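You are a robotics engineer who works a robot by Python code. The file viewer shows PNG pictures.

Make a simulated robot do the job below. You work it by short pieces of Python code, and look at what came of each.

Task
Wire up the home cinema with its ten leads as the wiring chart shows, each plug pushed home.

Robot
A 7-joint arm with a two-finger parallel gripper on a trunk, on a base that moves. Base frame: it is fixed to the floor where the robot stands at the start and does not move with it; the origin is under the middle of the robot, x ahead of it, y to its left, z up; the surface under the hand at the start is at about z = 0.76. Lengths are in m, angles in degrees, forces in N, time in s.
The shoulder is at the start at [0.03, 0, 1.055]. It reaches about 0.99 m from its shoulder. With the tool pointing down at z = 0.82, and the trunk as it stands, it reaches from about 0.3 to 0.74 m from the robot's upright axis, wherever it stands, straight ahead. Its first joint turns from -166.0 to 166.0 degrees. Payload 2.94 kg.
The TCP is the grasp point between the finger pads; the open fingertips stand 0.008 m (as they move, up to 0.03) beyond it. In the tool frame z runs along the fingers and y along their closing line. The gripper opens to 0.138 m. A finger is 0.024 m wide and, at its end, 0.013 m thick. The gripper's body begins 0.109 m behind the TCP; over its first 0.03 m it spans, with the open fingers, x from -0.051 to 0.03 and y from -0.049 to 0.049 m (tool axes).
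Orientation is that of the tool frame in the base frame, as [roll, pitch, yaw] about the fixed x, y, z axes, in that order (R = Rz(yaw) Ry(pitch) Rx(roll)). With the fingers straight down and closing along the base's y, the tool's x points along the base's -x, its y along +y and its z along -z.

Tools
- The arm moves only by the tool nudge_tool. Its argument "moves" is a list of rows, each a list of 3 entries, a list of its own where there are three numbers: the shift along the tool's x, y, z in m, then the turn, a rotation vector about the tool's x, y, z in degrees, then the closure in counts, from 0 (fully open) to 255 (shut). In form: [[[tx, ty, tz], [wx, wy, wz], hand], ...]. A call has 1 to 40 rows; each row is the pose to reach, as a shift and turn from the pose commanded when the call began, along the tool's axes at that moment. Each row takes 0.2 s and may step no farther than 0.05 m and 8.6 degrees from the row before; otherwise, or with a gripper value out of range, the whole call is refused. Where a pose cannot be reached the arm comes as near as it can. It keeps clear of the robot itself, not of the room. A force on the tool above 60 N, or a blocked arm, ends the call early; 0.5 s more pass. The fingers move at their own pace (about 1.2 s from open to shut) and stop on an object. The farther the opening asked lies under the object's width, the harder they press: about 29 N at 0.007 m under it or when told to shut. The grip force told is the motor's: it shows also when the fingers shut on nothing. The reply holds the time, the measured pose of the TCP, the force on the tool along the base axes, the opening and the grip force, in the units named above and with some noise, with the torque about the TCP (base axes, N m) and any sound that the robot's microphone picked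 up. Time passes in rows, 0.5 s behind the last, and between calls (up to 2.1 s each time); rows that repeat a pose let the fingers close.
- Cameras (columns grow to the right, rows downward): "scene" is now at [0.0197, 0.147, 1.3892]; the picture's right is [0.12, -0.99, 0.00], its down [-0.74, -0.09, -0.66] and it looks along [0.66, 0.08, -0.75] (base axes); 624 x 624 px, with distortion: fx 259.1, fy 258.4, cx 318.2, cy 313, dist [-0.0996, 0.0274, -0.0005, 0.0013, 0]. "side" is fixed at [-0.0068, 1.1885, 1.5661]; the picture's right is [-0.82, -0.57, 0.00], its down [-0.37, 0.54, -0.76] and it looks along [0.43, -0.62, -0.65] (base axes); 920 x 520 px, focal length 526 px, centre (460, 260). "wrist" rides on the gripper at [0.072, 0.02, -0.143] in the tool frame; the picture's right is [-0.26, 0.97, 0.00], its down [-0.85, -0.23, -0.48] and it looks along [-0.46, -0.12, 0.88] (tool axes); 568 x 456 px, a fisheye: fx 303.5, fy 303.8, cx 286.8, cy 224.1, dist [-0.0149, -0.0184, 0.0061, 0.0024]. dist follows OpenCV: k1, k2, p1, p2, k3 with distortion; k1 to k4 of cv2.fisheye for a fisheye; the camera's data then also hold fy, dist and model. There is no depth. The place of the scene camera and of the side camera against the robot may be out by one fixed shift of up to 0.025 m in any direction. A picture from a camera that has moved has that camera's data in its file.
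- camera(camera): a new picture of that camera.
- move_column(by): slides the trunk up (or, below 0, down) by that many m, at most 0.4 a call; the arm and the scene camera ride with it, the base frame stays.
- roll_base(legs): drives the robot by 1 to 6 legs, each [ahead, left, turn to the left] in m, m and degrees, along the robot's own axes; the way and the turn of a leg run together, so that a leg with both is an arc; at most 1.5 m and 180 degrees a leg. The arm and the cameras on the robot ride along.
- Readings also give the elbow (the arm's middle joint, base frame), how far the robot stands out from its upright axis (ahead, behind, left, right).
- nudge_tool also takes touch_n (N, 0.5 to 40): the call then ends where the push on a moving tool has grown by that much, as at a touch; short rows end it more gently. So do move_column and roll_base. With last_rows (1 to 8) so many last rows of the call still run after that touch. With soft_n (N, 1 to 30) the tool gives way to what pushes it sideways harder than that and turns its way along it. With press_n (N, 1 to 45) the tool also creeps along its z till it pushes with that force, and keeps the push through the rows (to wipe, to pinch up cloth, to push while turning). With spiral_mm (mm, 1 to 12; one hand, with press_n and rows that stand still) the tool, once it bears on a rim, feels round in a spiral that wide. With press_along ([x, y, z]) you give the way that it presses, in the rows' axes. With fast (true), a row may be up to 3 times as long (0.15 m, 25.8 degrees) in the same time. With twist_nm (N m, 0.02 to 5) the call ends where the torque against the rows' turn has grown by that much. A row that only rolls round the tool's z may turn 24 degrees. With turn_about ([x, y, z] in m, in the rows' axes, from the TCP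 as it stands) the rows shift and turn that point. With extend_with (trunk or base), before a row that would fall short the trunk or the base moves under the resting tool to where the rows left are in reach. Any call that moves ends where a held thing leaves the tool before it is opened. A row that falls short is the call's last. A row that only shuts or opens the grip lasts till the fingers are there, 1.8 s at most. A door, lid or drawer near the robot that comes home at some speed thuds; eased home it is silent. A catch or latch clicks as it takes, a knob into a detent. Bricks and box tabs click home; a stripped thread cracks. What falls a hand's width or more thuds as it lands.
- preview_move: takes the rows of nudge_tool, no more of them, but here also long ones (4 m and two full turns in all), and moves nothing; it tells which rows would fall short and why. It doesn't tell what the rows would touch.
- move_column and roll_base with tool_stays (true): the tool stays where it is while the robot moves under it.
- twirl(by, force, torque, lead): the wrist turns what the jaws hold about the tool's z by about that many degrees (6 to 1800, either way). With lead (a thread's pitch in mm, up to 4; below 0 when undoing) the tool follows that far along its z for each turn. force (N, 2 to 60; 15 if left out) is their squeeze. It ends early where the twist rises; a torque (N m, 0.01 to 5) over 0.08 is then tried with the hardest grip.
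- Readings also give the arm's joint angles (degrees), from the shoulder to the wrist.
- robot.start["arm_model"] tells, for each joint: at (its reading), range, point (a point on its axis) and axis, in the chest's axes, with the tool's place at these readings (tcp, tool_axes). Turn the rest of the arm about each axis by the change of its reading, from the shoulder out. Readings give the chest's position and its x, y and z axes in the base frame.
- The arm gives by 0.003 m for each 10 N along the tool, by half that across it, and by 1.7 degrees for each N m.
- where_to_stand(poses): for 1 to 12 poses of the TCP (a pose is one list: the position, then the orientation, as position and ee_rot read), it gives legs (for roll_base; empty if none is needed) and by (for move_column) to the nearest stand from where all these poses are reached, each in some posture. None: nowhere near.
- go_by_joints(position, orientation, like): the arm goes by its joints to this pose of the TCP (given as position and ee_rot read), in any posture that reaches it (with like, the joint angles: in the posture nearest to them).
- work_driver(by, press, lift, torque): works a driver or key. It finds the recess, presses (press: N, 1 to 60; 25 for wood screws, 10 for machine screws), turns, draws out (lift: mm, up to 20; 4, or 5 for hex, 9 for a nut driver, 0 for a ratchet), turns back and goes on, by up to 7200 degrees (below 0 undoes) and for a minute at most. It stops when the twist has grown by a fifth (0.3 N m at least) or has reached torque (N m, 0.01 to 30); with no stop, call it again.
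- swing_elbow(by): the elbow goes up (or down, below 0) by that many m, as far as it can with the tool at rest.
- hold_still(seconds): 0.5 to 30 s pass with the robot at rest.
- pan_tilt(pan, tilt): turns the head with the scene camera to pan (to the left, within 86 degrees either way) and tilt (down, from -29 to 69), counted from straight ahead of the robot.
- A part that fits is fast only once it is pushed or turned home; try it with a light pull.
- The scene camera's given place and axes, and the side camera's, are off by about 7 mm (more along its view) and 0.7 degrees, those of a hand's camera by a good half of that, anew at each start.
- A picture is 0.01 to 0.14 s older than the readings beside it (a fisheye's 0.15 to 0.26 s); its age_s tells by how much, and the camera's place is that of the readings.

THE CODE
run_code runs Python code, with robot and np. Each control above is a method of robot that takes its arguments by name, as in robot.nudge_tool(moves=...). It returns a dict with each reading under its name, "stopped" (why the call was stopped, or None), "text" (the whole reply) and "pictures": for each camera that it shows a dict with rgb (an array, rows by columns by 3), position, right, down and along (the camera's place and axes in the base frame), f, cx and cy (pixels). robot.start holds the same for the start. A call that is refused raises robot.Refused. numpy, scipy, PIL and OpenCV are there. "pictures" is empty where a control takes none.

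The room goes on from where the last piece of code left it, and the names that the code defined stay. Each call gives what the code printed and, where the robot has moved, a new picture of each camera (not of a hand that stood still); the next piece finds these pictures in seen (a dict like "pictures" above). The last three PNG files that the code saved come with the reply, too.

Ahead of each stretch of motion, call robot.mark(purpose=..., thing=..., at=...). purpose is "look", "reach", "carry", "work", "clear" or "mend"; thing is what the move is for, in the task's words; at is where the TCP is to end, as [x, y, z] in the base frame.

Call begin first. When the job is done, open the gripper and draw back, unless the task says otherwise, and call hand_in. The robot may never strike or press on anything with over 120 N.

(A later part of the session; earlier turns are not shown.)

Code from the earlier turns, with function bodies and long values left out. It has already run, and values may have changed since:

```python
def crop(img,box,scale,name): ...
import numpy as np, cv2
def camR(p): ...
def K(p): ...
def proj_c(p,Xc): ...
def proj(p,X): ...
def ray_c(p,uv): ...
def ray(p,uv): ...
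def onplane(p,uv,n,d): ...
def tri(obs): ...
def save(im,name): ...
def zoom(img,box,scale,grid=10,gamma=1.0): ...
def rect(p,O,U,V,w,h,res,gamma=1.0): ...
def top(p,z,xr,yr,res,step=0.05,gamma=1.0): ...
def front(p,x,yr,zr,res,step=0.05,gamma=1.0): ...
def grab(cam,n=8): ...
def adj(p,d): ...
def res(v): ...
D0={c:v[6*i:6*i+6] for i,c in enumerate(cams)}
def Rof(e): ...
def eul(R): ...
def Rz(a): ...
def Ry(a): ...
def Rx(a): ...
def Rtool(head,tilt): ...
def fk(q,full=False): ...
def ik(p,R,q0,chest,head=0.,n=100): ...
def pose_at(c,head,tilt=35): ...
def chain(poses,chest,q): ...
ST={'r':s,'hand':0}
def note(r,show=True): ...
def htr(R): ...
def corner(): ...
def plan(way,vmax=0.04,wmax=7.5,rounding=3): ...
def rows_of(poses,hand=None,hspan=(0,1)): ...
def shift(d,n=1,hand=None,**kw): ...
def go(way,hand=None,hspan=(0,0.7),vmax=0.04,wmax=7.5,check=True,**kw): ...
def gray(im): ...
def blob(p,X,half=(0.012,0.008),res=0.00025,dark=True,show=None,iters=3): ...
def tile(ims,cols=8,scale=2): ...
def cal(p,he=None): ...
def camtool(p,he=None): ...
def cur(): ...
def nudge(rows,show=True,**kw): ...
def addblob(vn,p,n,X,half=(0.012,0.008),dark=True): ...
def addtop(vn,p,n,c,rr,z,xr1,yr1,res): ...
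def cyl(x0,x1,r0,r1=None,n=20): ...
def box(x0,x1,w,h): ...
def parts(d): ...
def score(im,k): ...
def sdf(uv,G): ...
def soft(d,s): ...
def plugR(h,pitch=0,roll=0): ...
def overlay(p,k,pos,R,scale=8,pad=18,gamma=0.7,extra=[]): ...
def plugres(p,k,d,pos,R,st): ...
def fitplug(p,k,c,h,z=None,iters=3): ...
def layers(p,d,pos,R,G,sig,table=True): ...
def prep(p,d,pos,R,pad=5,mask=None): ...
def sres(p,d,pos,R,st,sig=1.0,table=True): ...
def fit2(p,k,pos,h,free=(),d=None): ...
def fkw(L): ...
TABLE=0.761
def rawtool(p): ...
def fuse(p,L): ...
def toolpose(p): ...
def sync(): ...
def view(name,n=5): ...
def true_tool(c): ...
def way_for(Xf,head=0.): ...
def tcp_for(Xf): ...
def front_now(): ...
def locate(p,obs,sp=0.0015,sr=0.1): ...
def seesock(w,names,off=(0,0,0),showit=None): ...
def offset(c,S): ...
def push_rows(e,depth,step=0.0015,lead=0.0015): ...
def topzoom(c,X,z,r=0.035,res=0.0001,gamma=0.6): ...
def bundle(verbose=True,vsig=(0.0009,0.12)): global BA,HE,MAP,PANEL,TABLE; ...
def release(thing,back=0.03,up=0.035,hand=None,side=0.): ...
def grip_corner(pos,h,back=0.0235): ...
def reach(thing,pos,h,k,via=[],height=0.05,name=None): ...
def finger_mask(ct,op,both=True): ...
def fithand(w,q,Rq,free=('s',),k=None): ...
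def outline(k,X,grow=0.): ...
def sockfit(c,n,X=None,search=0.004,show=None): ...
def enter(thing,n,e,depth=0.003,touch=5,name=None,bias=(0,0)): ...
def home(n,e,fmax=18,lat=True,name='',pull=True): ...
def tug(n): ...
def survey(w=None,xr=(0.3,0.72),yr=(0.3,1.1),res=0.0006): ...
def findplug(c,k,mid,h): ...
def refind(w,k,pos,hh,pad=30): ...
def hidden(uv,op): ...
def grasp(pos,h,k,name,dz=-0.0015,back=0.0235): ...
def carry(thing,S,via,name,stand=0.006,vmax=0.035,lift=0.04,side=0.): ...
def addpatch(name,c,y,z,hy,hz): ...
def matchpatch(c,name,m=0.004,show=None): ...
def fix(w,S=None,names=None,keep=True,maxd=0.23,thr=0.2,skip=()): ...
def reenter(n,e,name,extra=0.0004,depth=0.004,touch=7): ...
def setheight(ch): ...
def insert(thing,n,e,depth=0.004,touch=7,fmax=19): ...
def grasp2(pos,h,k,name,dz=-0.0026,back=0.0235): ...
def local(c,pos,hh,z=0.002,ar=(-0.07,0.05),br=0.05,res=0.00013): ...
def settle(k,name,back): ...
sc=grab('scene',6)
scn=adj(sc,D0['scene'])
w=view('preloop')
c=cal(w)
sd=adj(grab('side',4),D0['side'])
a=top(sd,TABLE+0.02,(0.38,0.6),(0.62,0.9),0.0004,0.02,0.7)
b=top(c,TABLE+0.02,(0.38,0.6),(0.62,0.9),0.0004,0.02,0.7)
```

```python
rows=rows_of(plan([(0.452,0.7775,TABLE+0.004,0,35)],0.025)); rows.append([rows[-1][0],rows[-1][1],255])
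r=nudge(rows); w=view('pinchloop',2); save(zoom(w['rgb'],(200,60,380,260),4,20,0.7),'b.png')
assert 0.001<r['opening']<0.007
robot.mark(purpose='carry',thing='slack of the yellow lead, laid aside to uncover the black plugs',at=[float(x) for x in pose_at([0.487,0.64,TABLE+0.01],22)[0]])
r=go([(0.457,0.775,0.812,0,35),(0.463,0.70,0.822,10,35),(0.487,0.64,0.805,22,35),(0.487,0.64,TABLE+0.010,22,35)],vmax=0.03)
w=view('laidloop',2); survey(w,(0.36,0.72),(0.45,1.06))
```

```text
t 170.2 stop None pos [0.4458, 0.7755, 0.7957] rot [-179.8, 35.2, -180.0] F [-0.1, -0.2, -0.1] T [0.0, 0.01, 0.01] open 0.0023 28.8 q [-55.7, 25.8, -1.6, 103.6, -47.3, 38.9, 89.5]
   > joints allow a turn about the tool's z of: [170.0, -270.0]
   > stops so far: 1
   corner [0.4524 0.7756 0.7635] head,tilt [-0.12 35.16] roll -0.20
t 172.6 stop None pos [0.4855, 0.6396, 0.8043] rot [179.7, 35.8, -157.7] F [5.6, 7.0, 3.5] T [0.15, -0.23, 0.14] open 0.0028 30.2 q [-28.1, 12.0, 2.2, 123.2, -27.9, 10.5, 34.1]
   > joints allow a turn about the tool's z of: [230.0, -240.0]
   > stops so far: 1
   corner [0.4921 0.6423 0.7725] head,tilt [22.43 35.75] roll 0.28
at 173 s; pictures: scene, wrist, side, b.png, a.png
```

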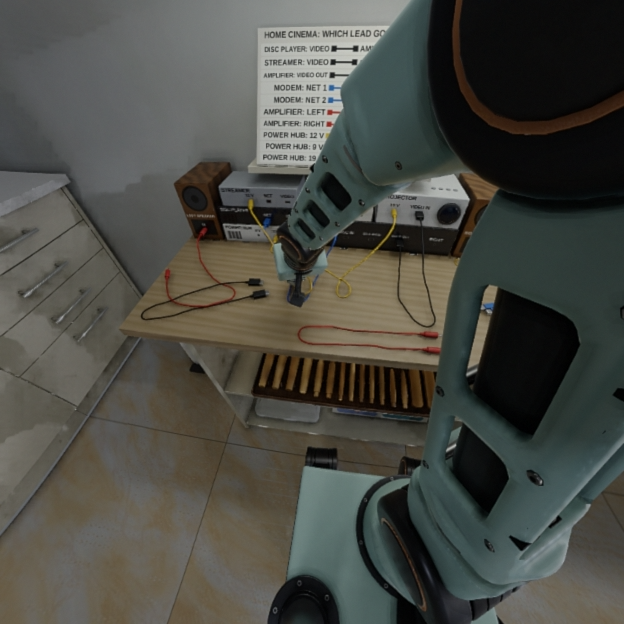

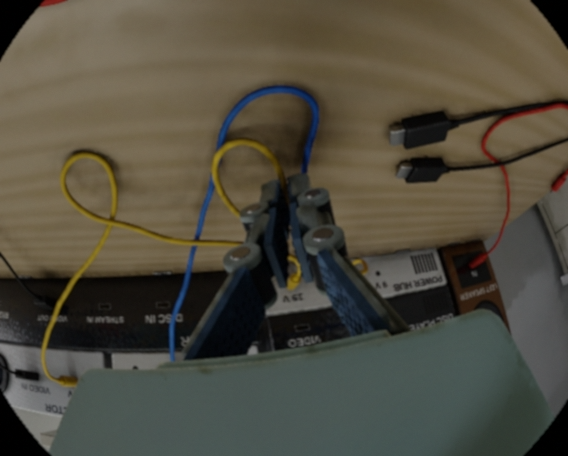

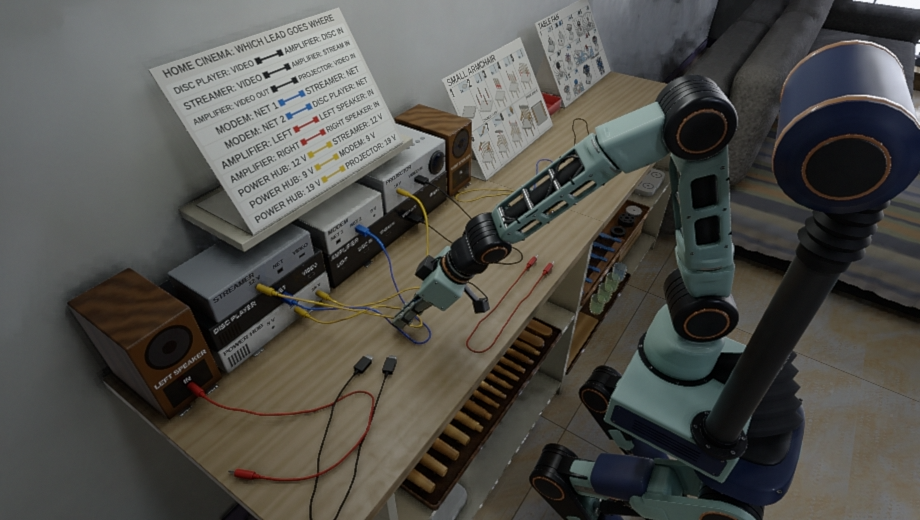

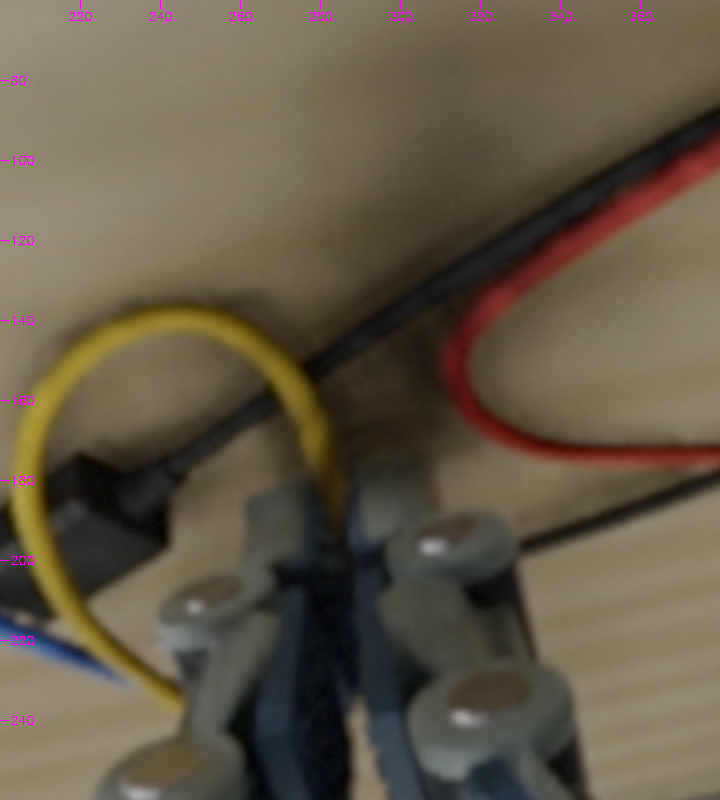

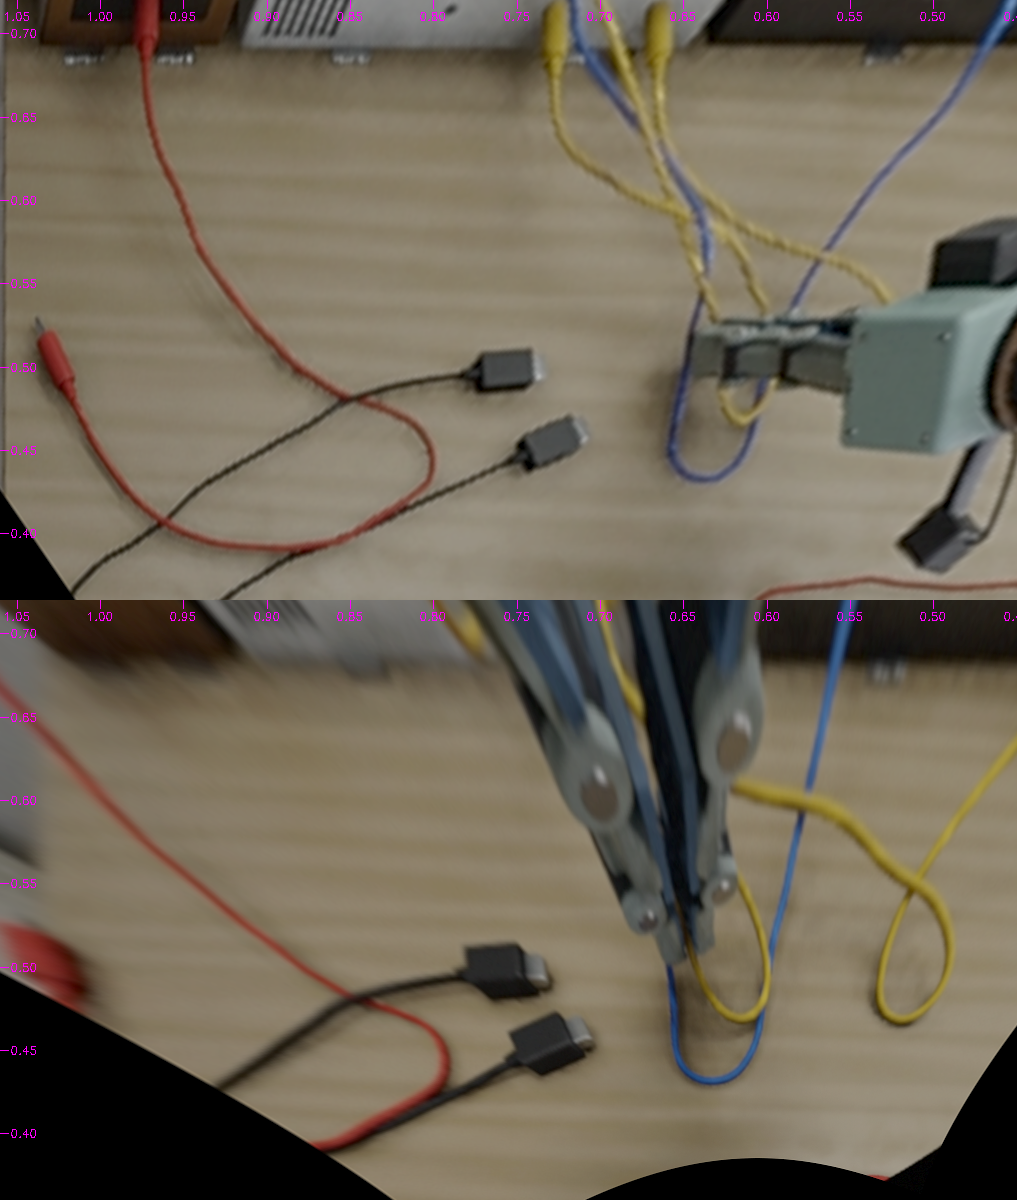

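```python
p,R=cur()
robot.mark(purpose='clear',thing='slack of the yellow lead',at=[float(x) for x in p+[-0.012,0.004,0.05]])
rows=rows_of([(p+[0.004,0.004,0],R),(p+[0.005,0.005,0],R)]); rows.append([rows[-1][0],rows[-1][1],222]); ST['hand']=222
rows+=[[a,b,222] for a,b,_ in rows_of([(p+[0.002,0.005,0.012],R),(p+[-0.006,0.004,0.032],R),(p+[-0.012,0.004,0.05],R)])]
r=nudge(rows); w=view('afterloop',4); sd=survey(w,(0.36,0.72),(0.45,1.06))
s6=grab('side',8)
save(zoom(s6['rgb'],(240,270,350,335),12,10,0.65),'b.png')
```

```text
t 174.8 stop None pos [0.4695, 0.6426, 0.8528] rot [179.6, 34.9, -157.8] F [0.5, -0.6, -0.2] T [0.0, 0.0, 0.0] open 0.0176 0.1 q [-23.7, 5.9, 8.5, 121.1, -19.2, 19.5, 26.3]
   > joints allow a turn about the tool's z of: [150.0, -240.0]
   > stops so far: 1
   corner [0.476  0.6451 0.821 ] head,tilt [22.31 34.91] roll 0.31
at 175 s; pictures: scene, wrist, side, a.png, b.png
```

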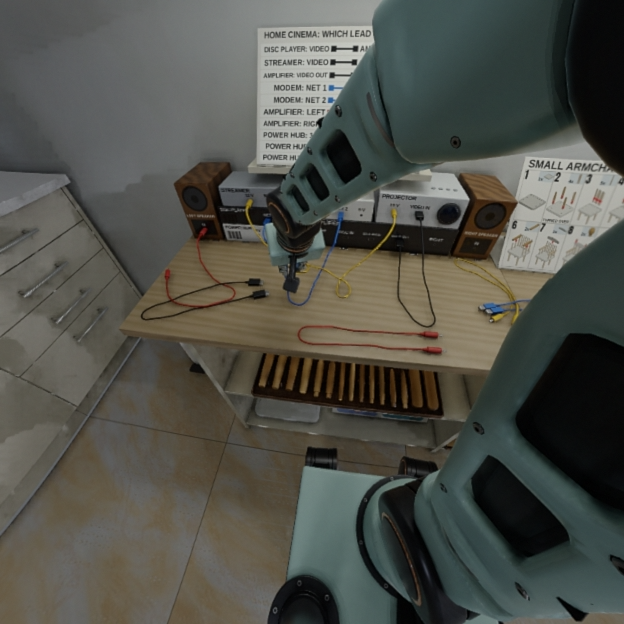

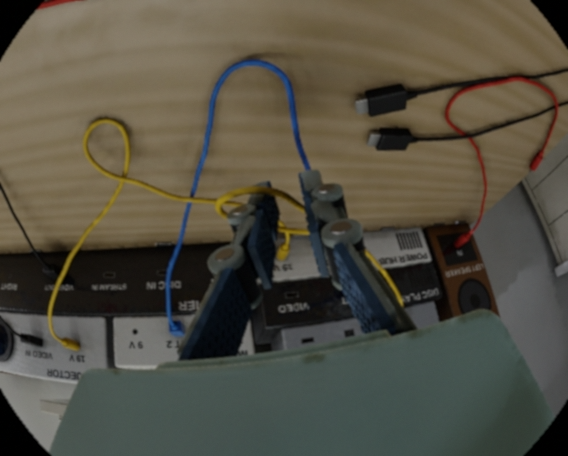

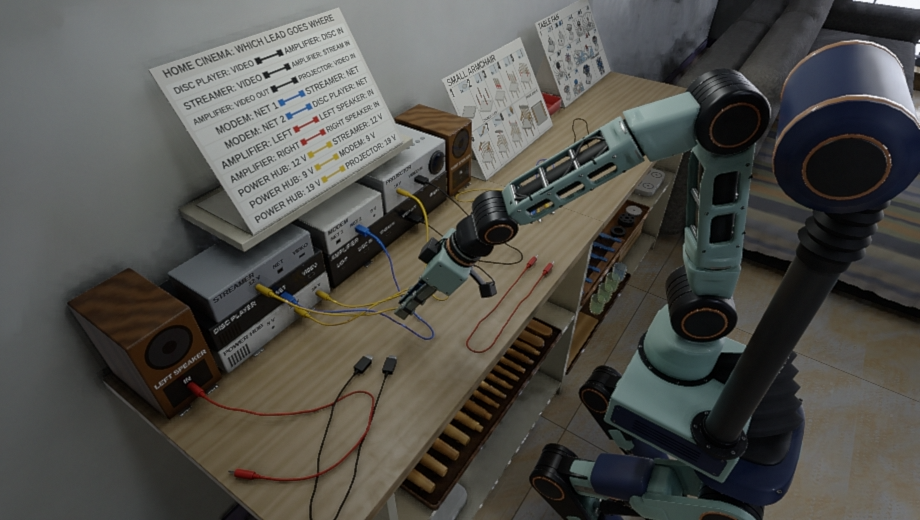

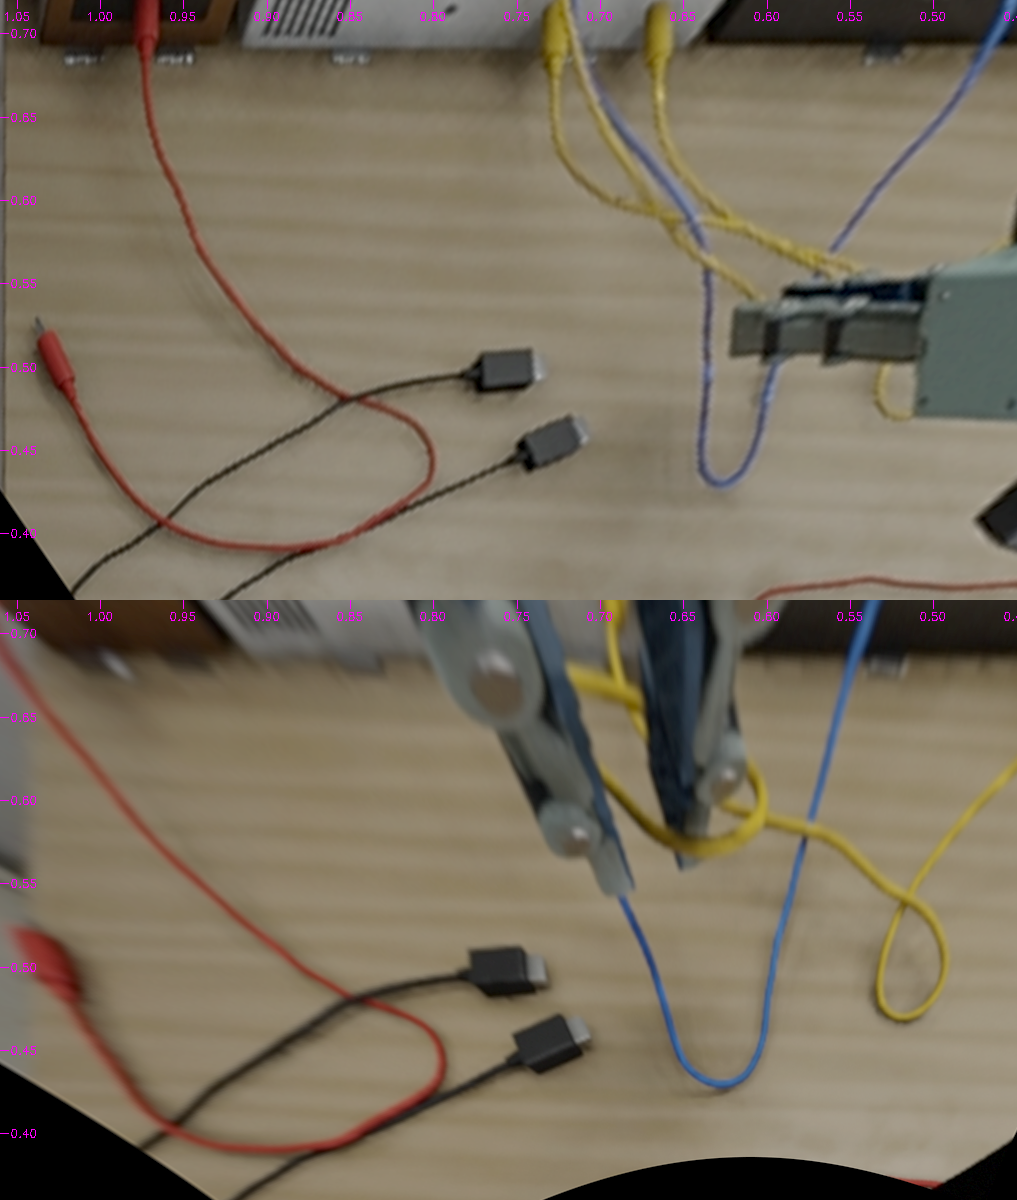

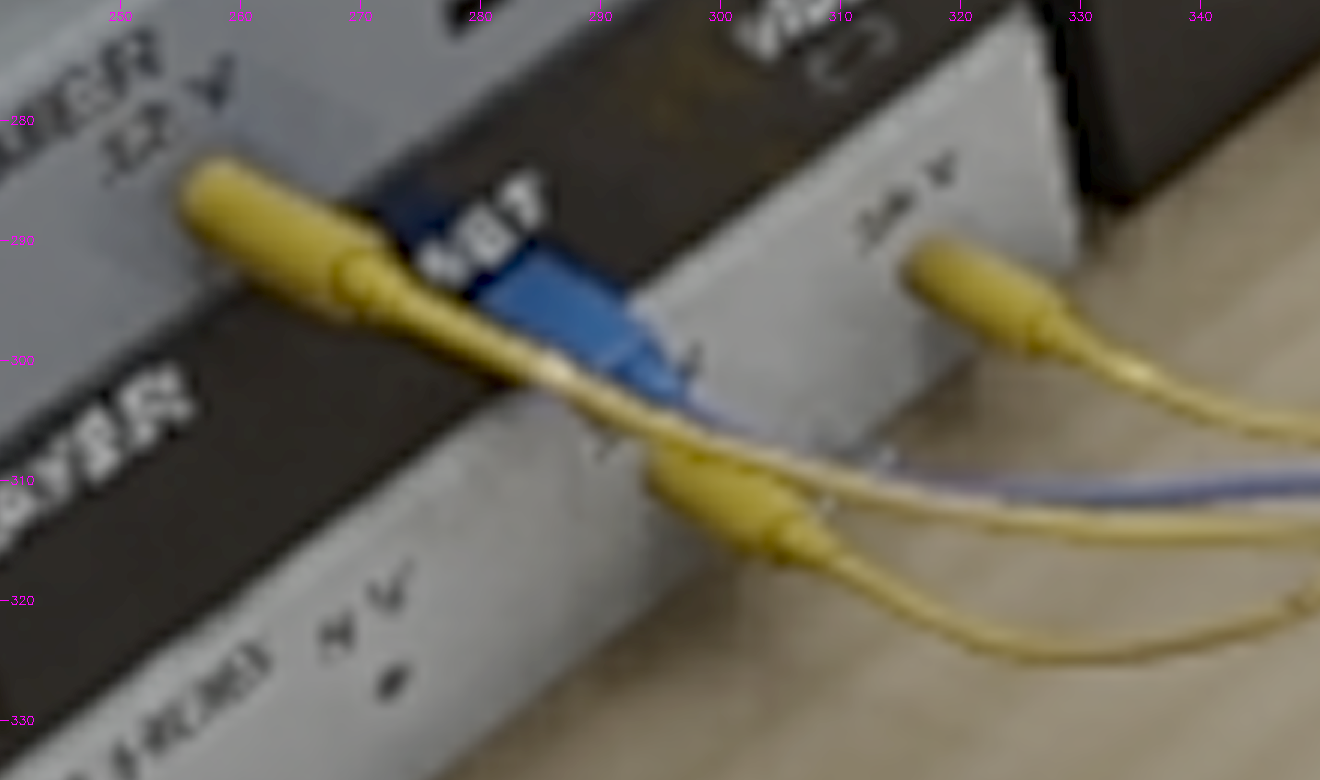

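```python
cn=corner()
robot.mark(purpose='mend',thing='yellow loop caught on a finger',at=[float(x) for x in pose_at([0.50,0.655,0.86],15)[0]])
r=go([(cn[0]+0.02,cn[1]+0.003,cn[2]-0.002,22,35),(cn[0]+0.028,cn[1]+0.004,cn[2]+0.012,20,35),(0.50,0.655,0.86,15,35)],vmax=0.012)
w=view('shed',3); sd=survey(w,(0.36,0.72),(0.45,1.06))
```

```text
t 176.7 stop None pos [0.4931, 0.653, 0.8907] rot [-179.7, 35.1, -165.0] F [0.8, 0.3, -0.2] T [0.0, 0.0, 0.0] open 0.0176 0.0 q [-28.9, 7.4, 6.1, 112.5, -26.0, 29.2, 39.3]
   > joints allow a turn about the tool's z of: [140.0, -220.0]
   > stops so far: 1
   corner [0.4991 0.6553 0.8584] head,tilt [14.9  35.12] roll -0.25
at 177 s; pictures: scene, wrist, side, a.png
```

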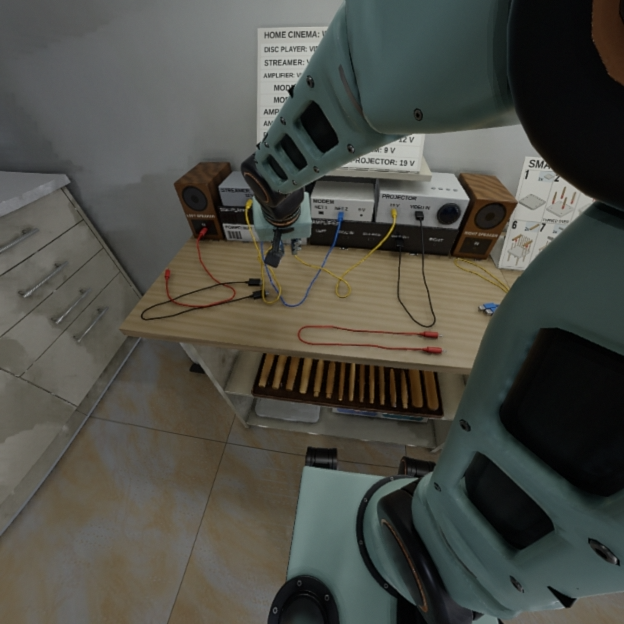

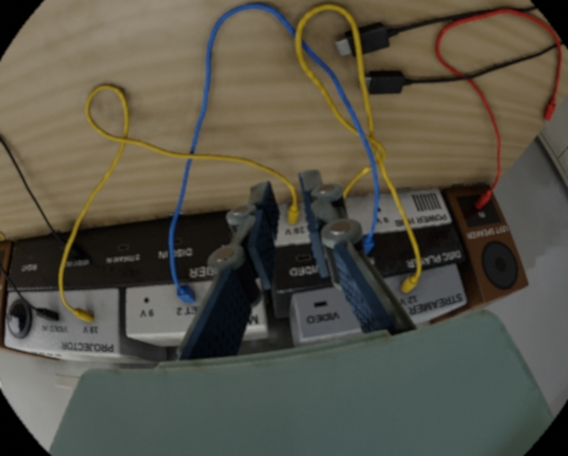

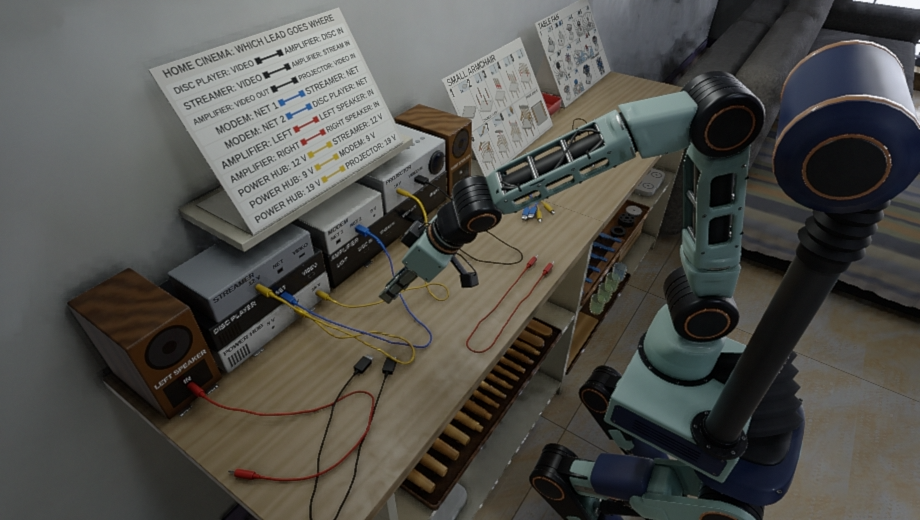

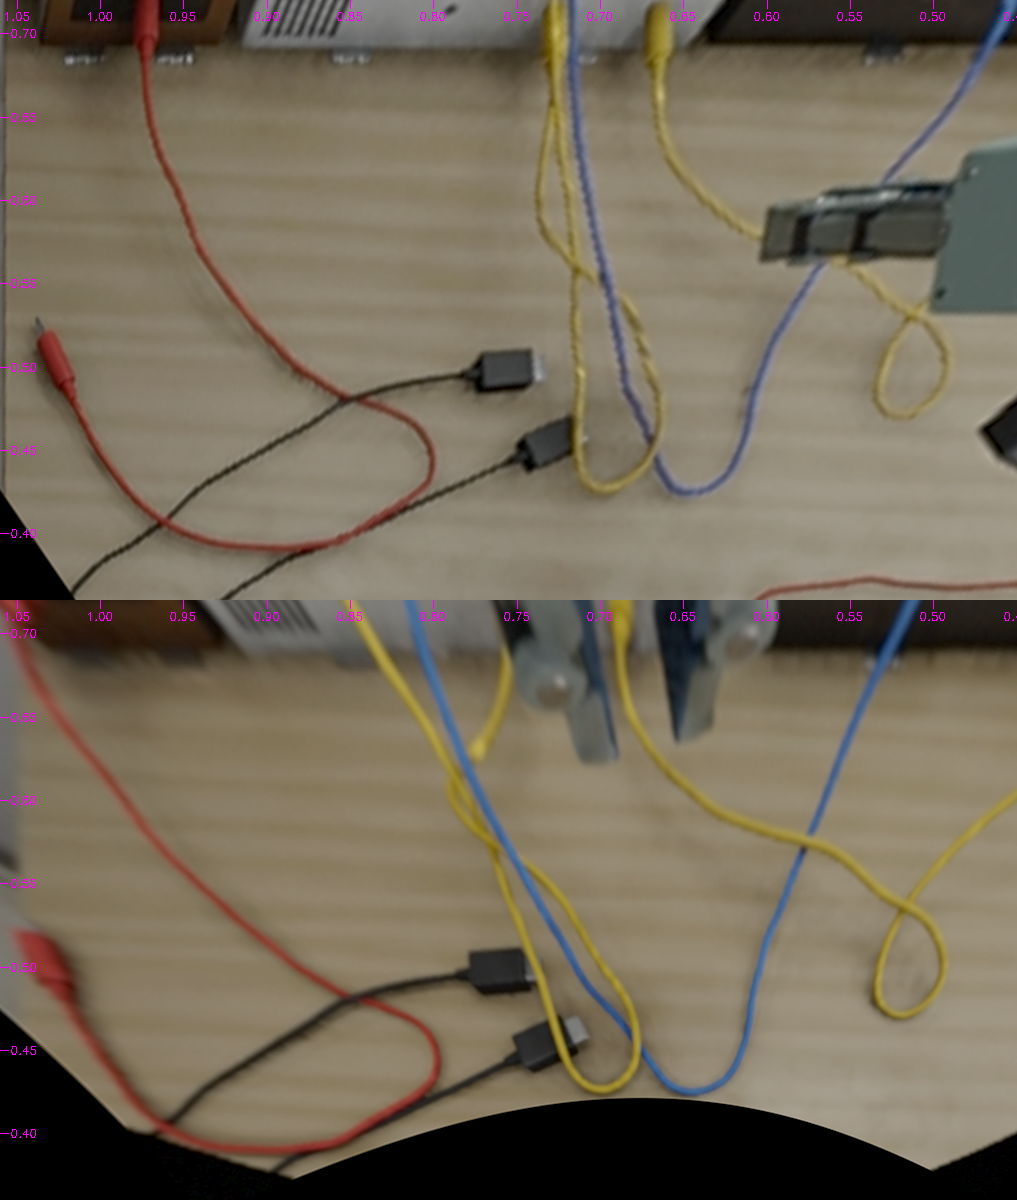

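```python
pos,hh=findplug(sd,'K',np.array([0.498,0.755]),-88)
g=grip_corner(pos,hh)
robot.mark(purpose='reach',thing='plug of the black lead (DISC IN)',at=[float(x) for x in pose_at([g[0],g[1],TABLE],hh)[0]])
note(robot.roll_base(legs=[[0,0.09,0]])); ST['stand']+=1; sync(); print(ST['r']['robot x, y, heading'] if 'robot x, y, heading' in ST['r'] else ST['r'].keys())
w=reach('plug of the black lead (DISC IN)',pos+Rz(hh)[:,0]*-0.006,hh,'K',via=[(0.495,0.775,0.85,-45,35)],name='preK1a')
pos,hh=refind(w,'K',pos,hh,45)
```

```text
plug K [0.4979 0.7444 0.7657] -83.7 rms 10.7
t 178.0 stop None pos [0.4924, 0.7447, 0.8902] rot [-179.6, 35.1, -164.8] F [0.3, -0.6, -0.8] T [0.0, -0.01, -0.01] open 0.0176 0.1 q [-28.9, 7.4, 6.1, 112.5, -26.1, 29.3, 39.5]
   > stops so far: 1
[-0.0196, 0.4737, 0.2]
t 181.6 stop None pos [0.4943, 0.7801, 0.8423] rot [-179.9, 34.9, 96.2] F [0.3, 0.3, -0.6] T [0.01, 0.03, -0.01] open 0.0322 0.1 q [-47.0, 51.6, -6.6, 50.0, -22.6, 99.6, 126.4]
   > joints allow a turn about the tool's z of: [50.0, -310.0]
   > stops so far: 1
   corner [0.4943 0.7735 0.8112] head,tilt [-83.81  34.78] roll -0.07
  plug K [0.4974 0.743  0.7657] -85.6 rms 8.7
at 182 s; pictures: scene, wrist, side, a.png
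```

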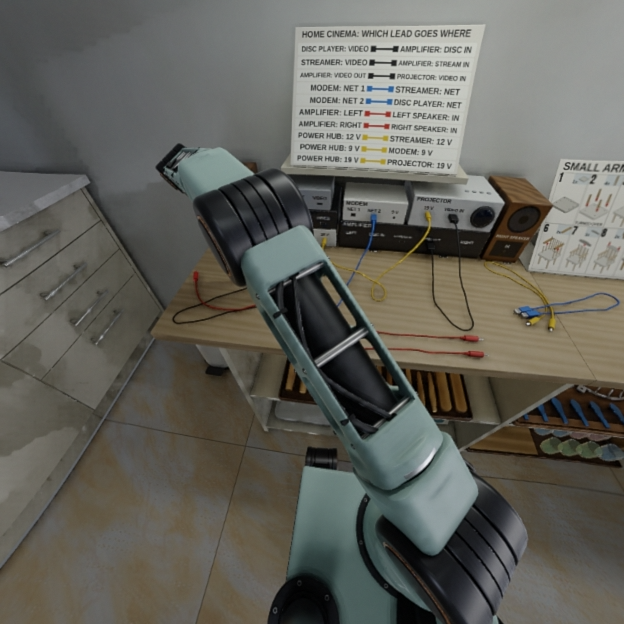

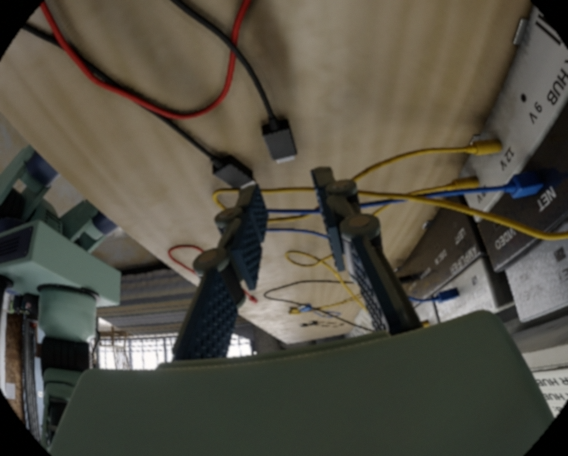

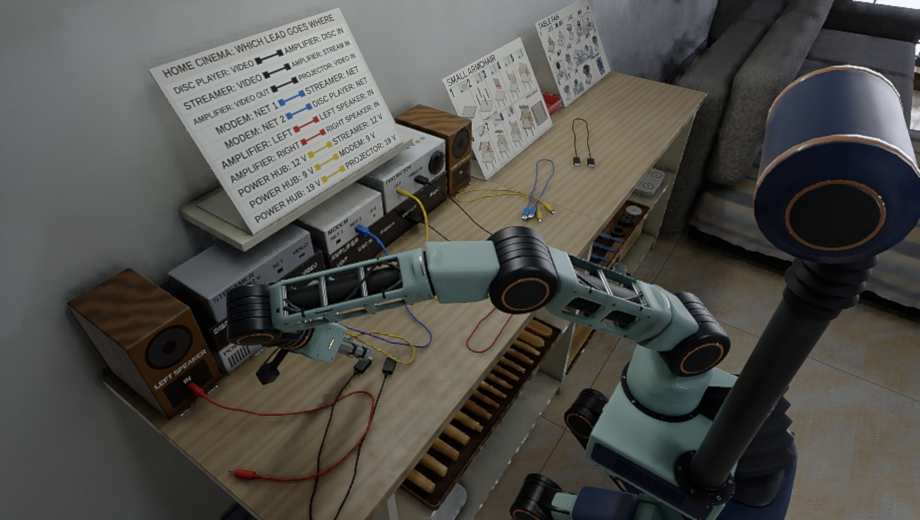

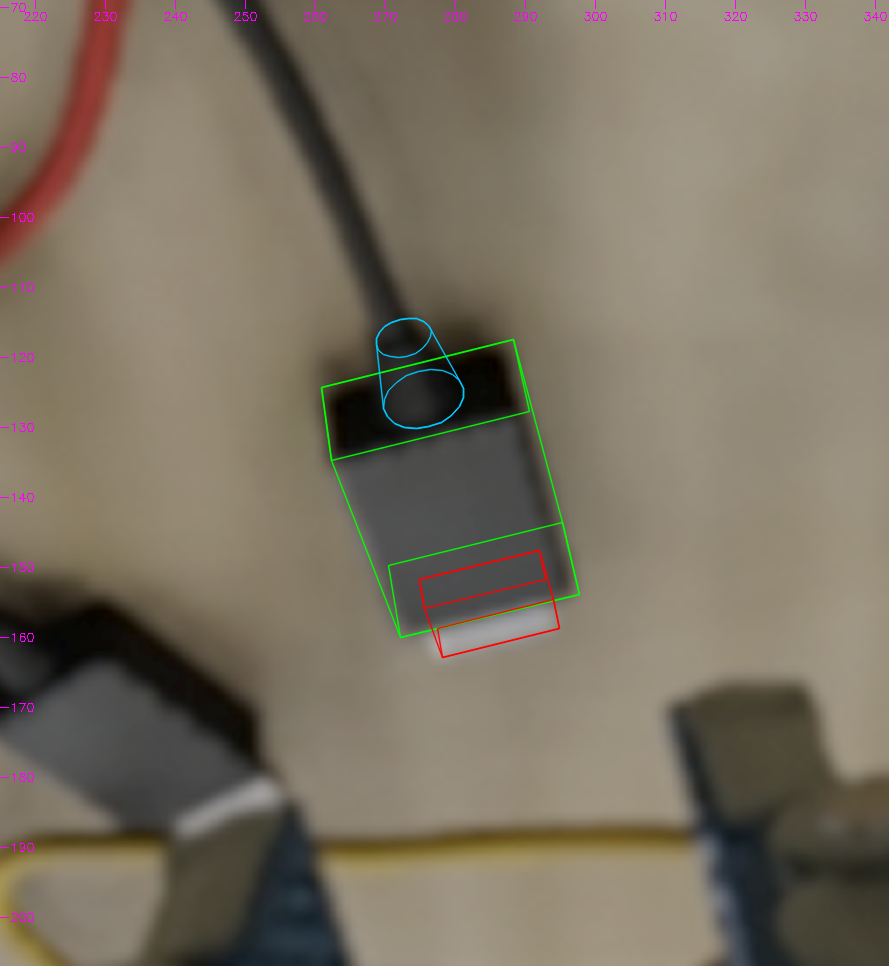

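```python
w=grasp2(pos,hh,'K','gK1a',back=0.0245)
```

```text
t 183.9 stop None pos [0.4958, 0.7748, 0.79] rot [-179.9, 35.3, 94.3] F [-1.5, 0.5, 5.1] T [-0.16, 0.06, -0.01] open 0.0211 29.4 q [-46.7, 54.3, -7.0, 53.9, -21.6, 94.5, 130.1]
   > joints allow a turn about the tool's z of: [50.0, -320.0]
   > stops so far: 1
   corner [0.4958 0.7674 0.7589] head,tilt [-85.7  35.3] roll -0.06
  in hand {'s': np.float64(-1.41)} rms 7.5
  corner is 23.1 mm behind the front
  axis height 6.8 -> 6.9
at 184 s; pictures: scene, wrist, side, g.png
```

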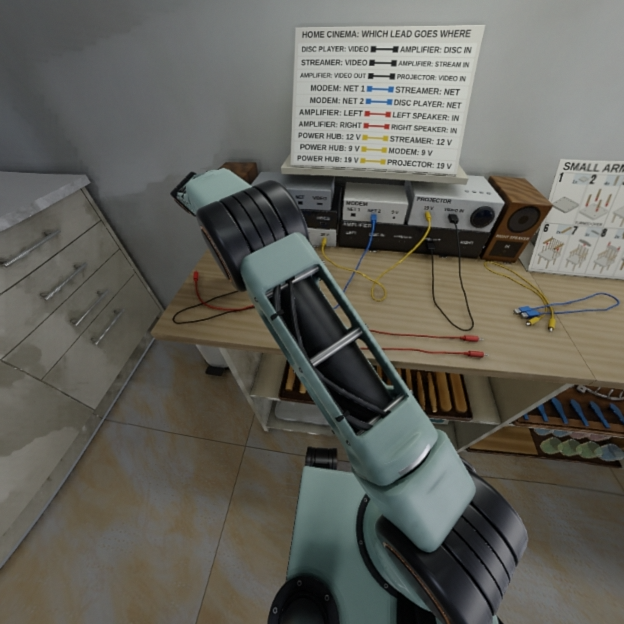

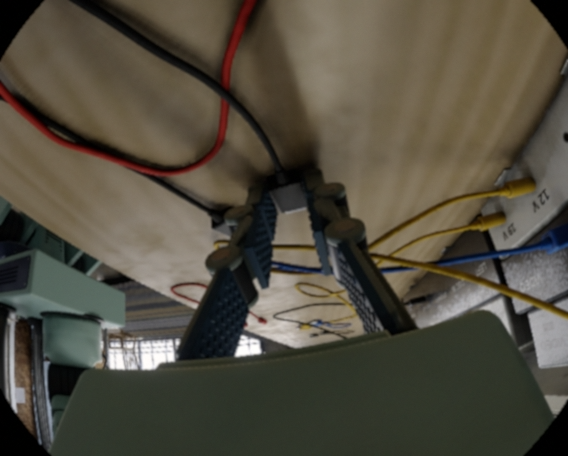

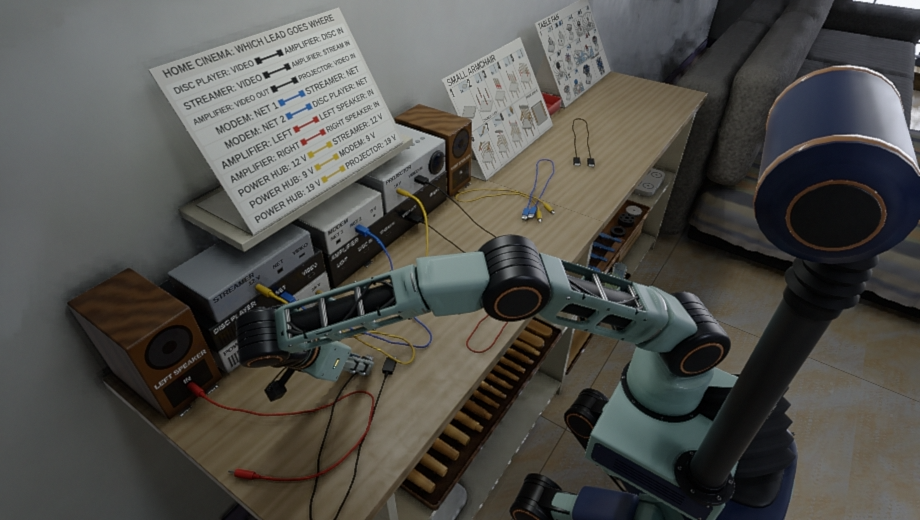

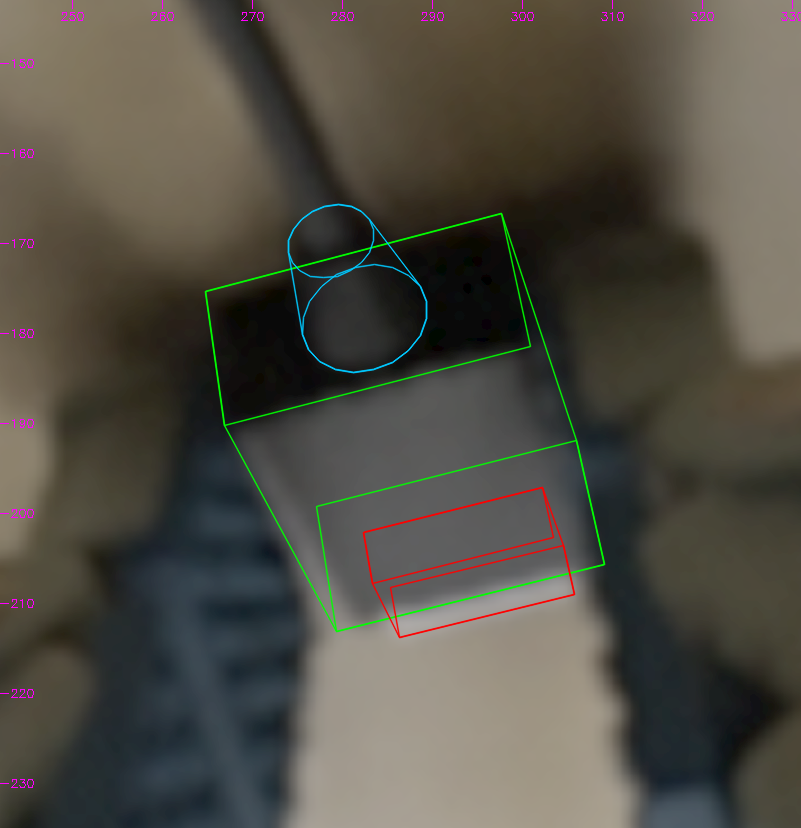

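```python
w=carry('black plug to DISC PLAYER VIDEO',MAP['DVID'],[(0.494,0.779,0.78,-85,35),(0.49,0.78,0.83,-72,35),(0.495,0.745,0.868,-42,35),(0.53,0.695,0.868,-12,35),(0.58,0.682,0.848,0,35)],'preDVID',lift=0)
c_=fix(w,MAP['DVID'],skip=('DVID',)); e=offset(c_,MAP['DVID'])
```

```text
t 188.2 stop None pos [0.6485, 0.6846, 0.8633] rot [-179.9, 35.3, 179.9] F [0.0, 1.1, -0.3] T [0.0, -0.02, -0.02] open 0.0211 29.0 q [-21.9, 27.0, 1.7, 89.3, -26.4, 33.4, 42.0]
   > joints allow a turn about the tool's z of: [190.0, -240.0]
   > stops so far: 1
   corner [0.6561 0.6857 0.8324] head,tilt [-0.1  35.32] roll 0.00
  nose-socket mm [-4.67 -0.27 -2.36] plug roll,pitch(down+),yaw [ 0.07 -0.02 -0.1 ]
  shift mm [-0.93 -1.17  0.57] deg [-0.13 -0.    0.  ] px {'H9': (0.2, 0.2), 'M9': (-0.1, -0.2), 'SNET': (0.0, 0.2), 'ADISC': (-0.0, 0.1), 'ALEFT': (0.1, -0.0), 'grille': (-0.3, -0.4), 'POWER': (-0.0, -0.1)}
  nose-socket mm [-5.6  -1.66 -1.74] plug roll,pitch(down+),yaw [-0.06 -0.03 -0.1 ]
at 188 s; pictures: scene, wrist, side, f.png, g.png
```

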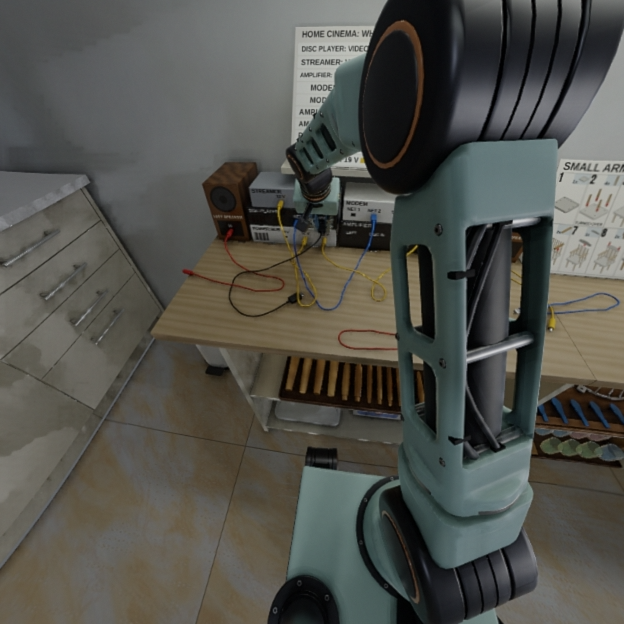

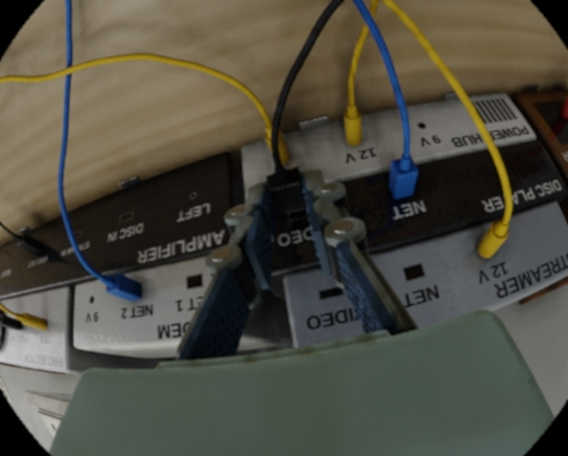

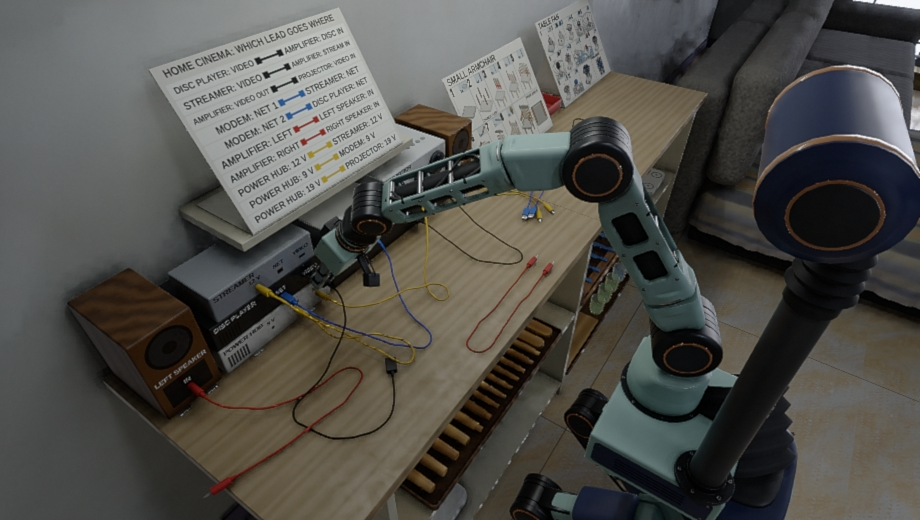

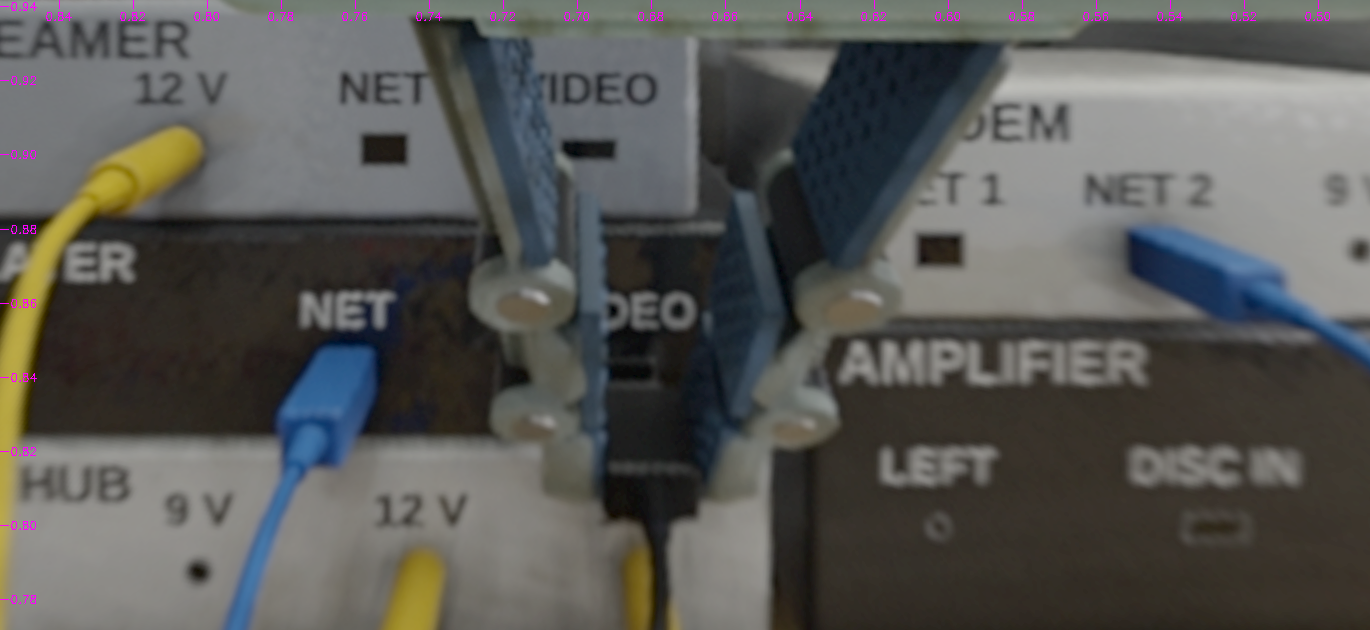

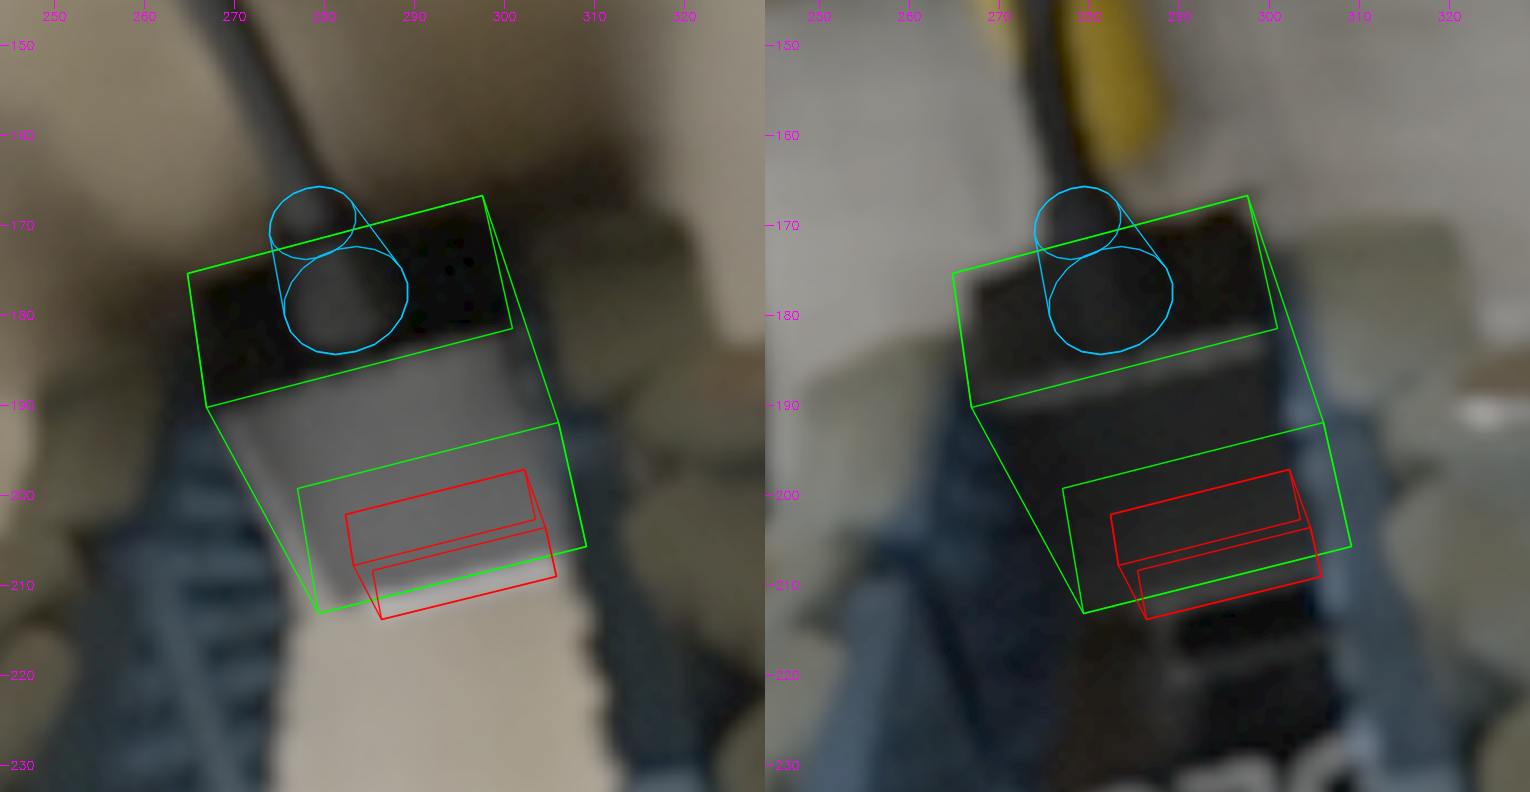

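```python
sd=adj(grab('side',5),D0['side'])
save(top(sd,TABLE+0.004,(0.3,0.72),(0.55,1.13),0.0005,0.05,0.7),'a.png')
save(zoom(sd['rgb'],(190,350,410,515),6,20,0.65),'b.png')
pR,hR=findplug(sd,'R',onplane(sd,(222,486),2,TABLE+0.0065)[:2] if False else np.array([0.507,1.058]),85)
save(overlay(sd,'R',pR,plugR(hR),12,20),'c.png')
```

```text
plug R [0.5204 1.0747 0.7662] 71.0 rms 7.6
at 188 s; pictures: a.png, b.png, c.png
```

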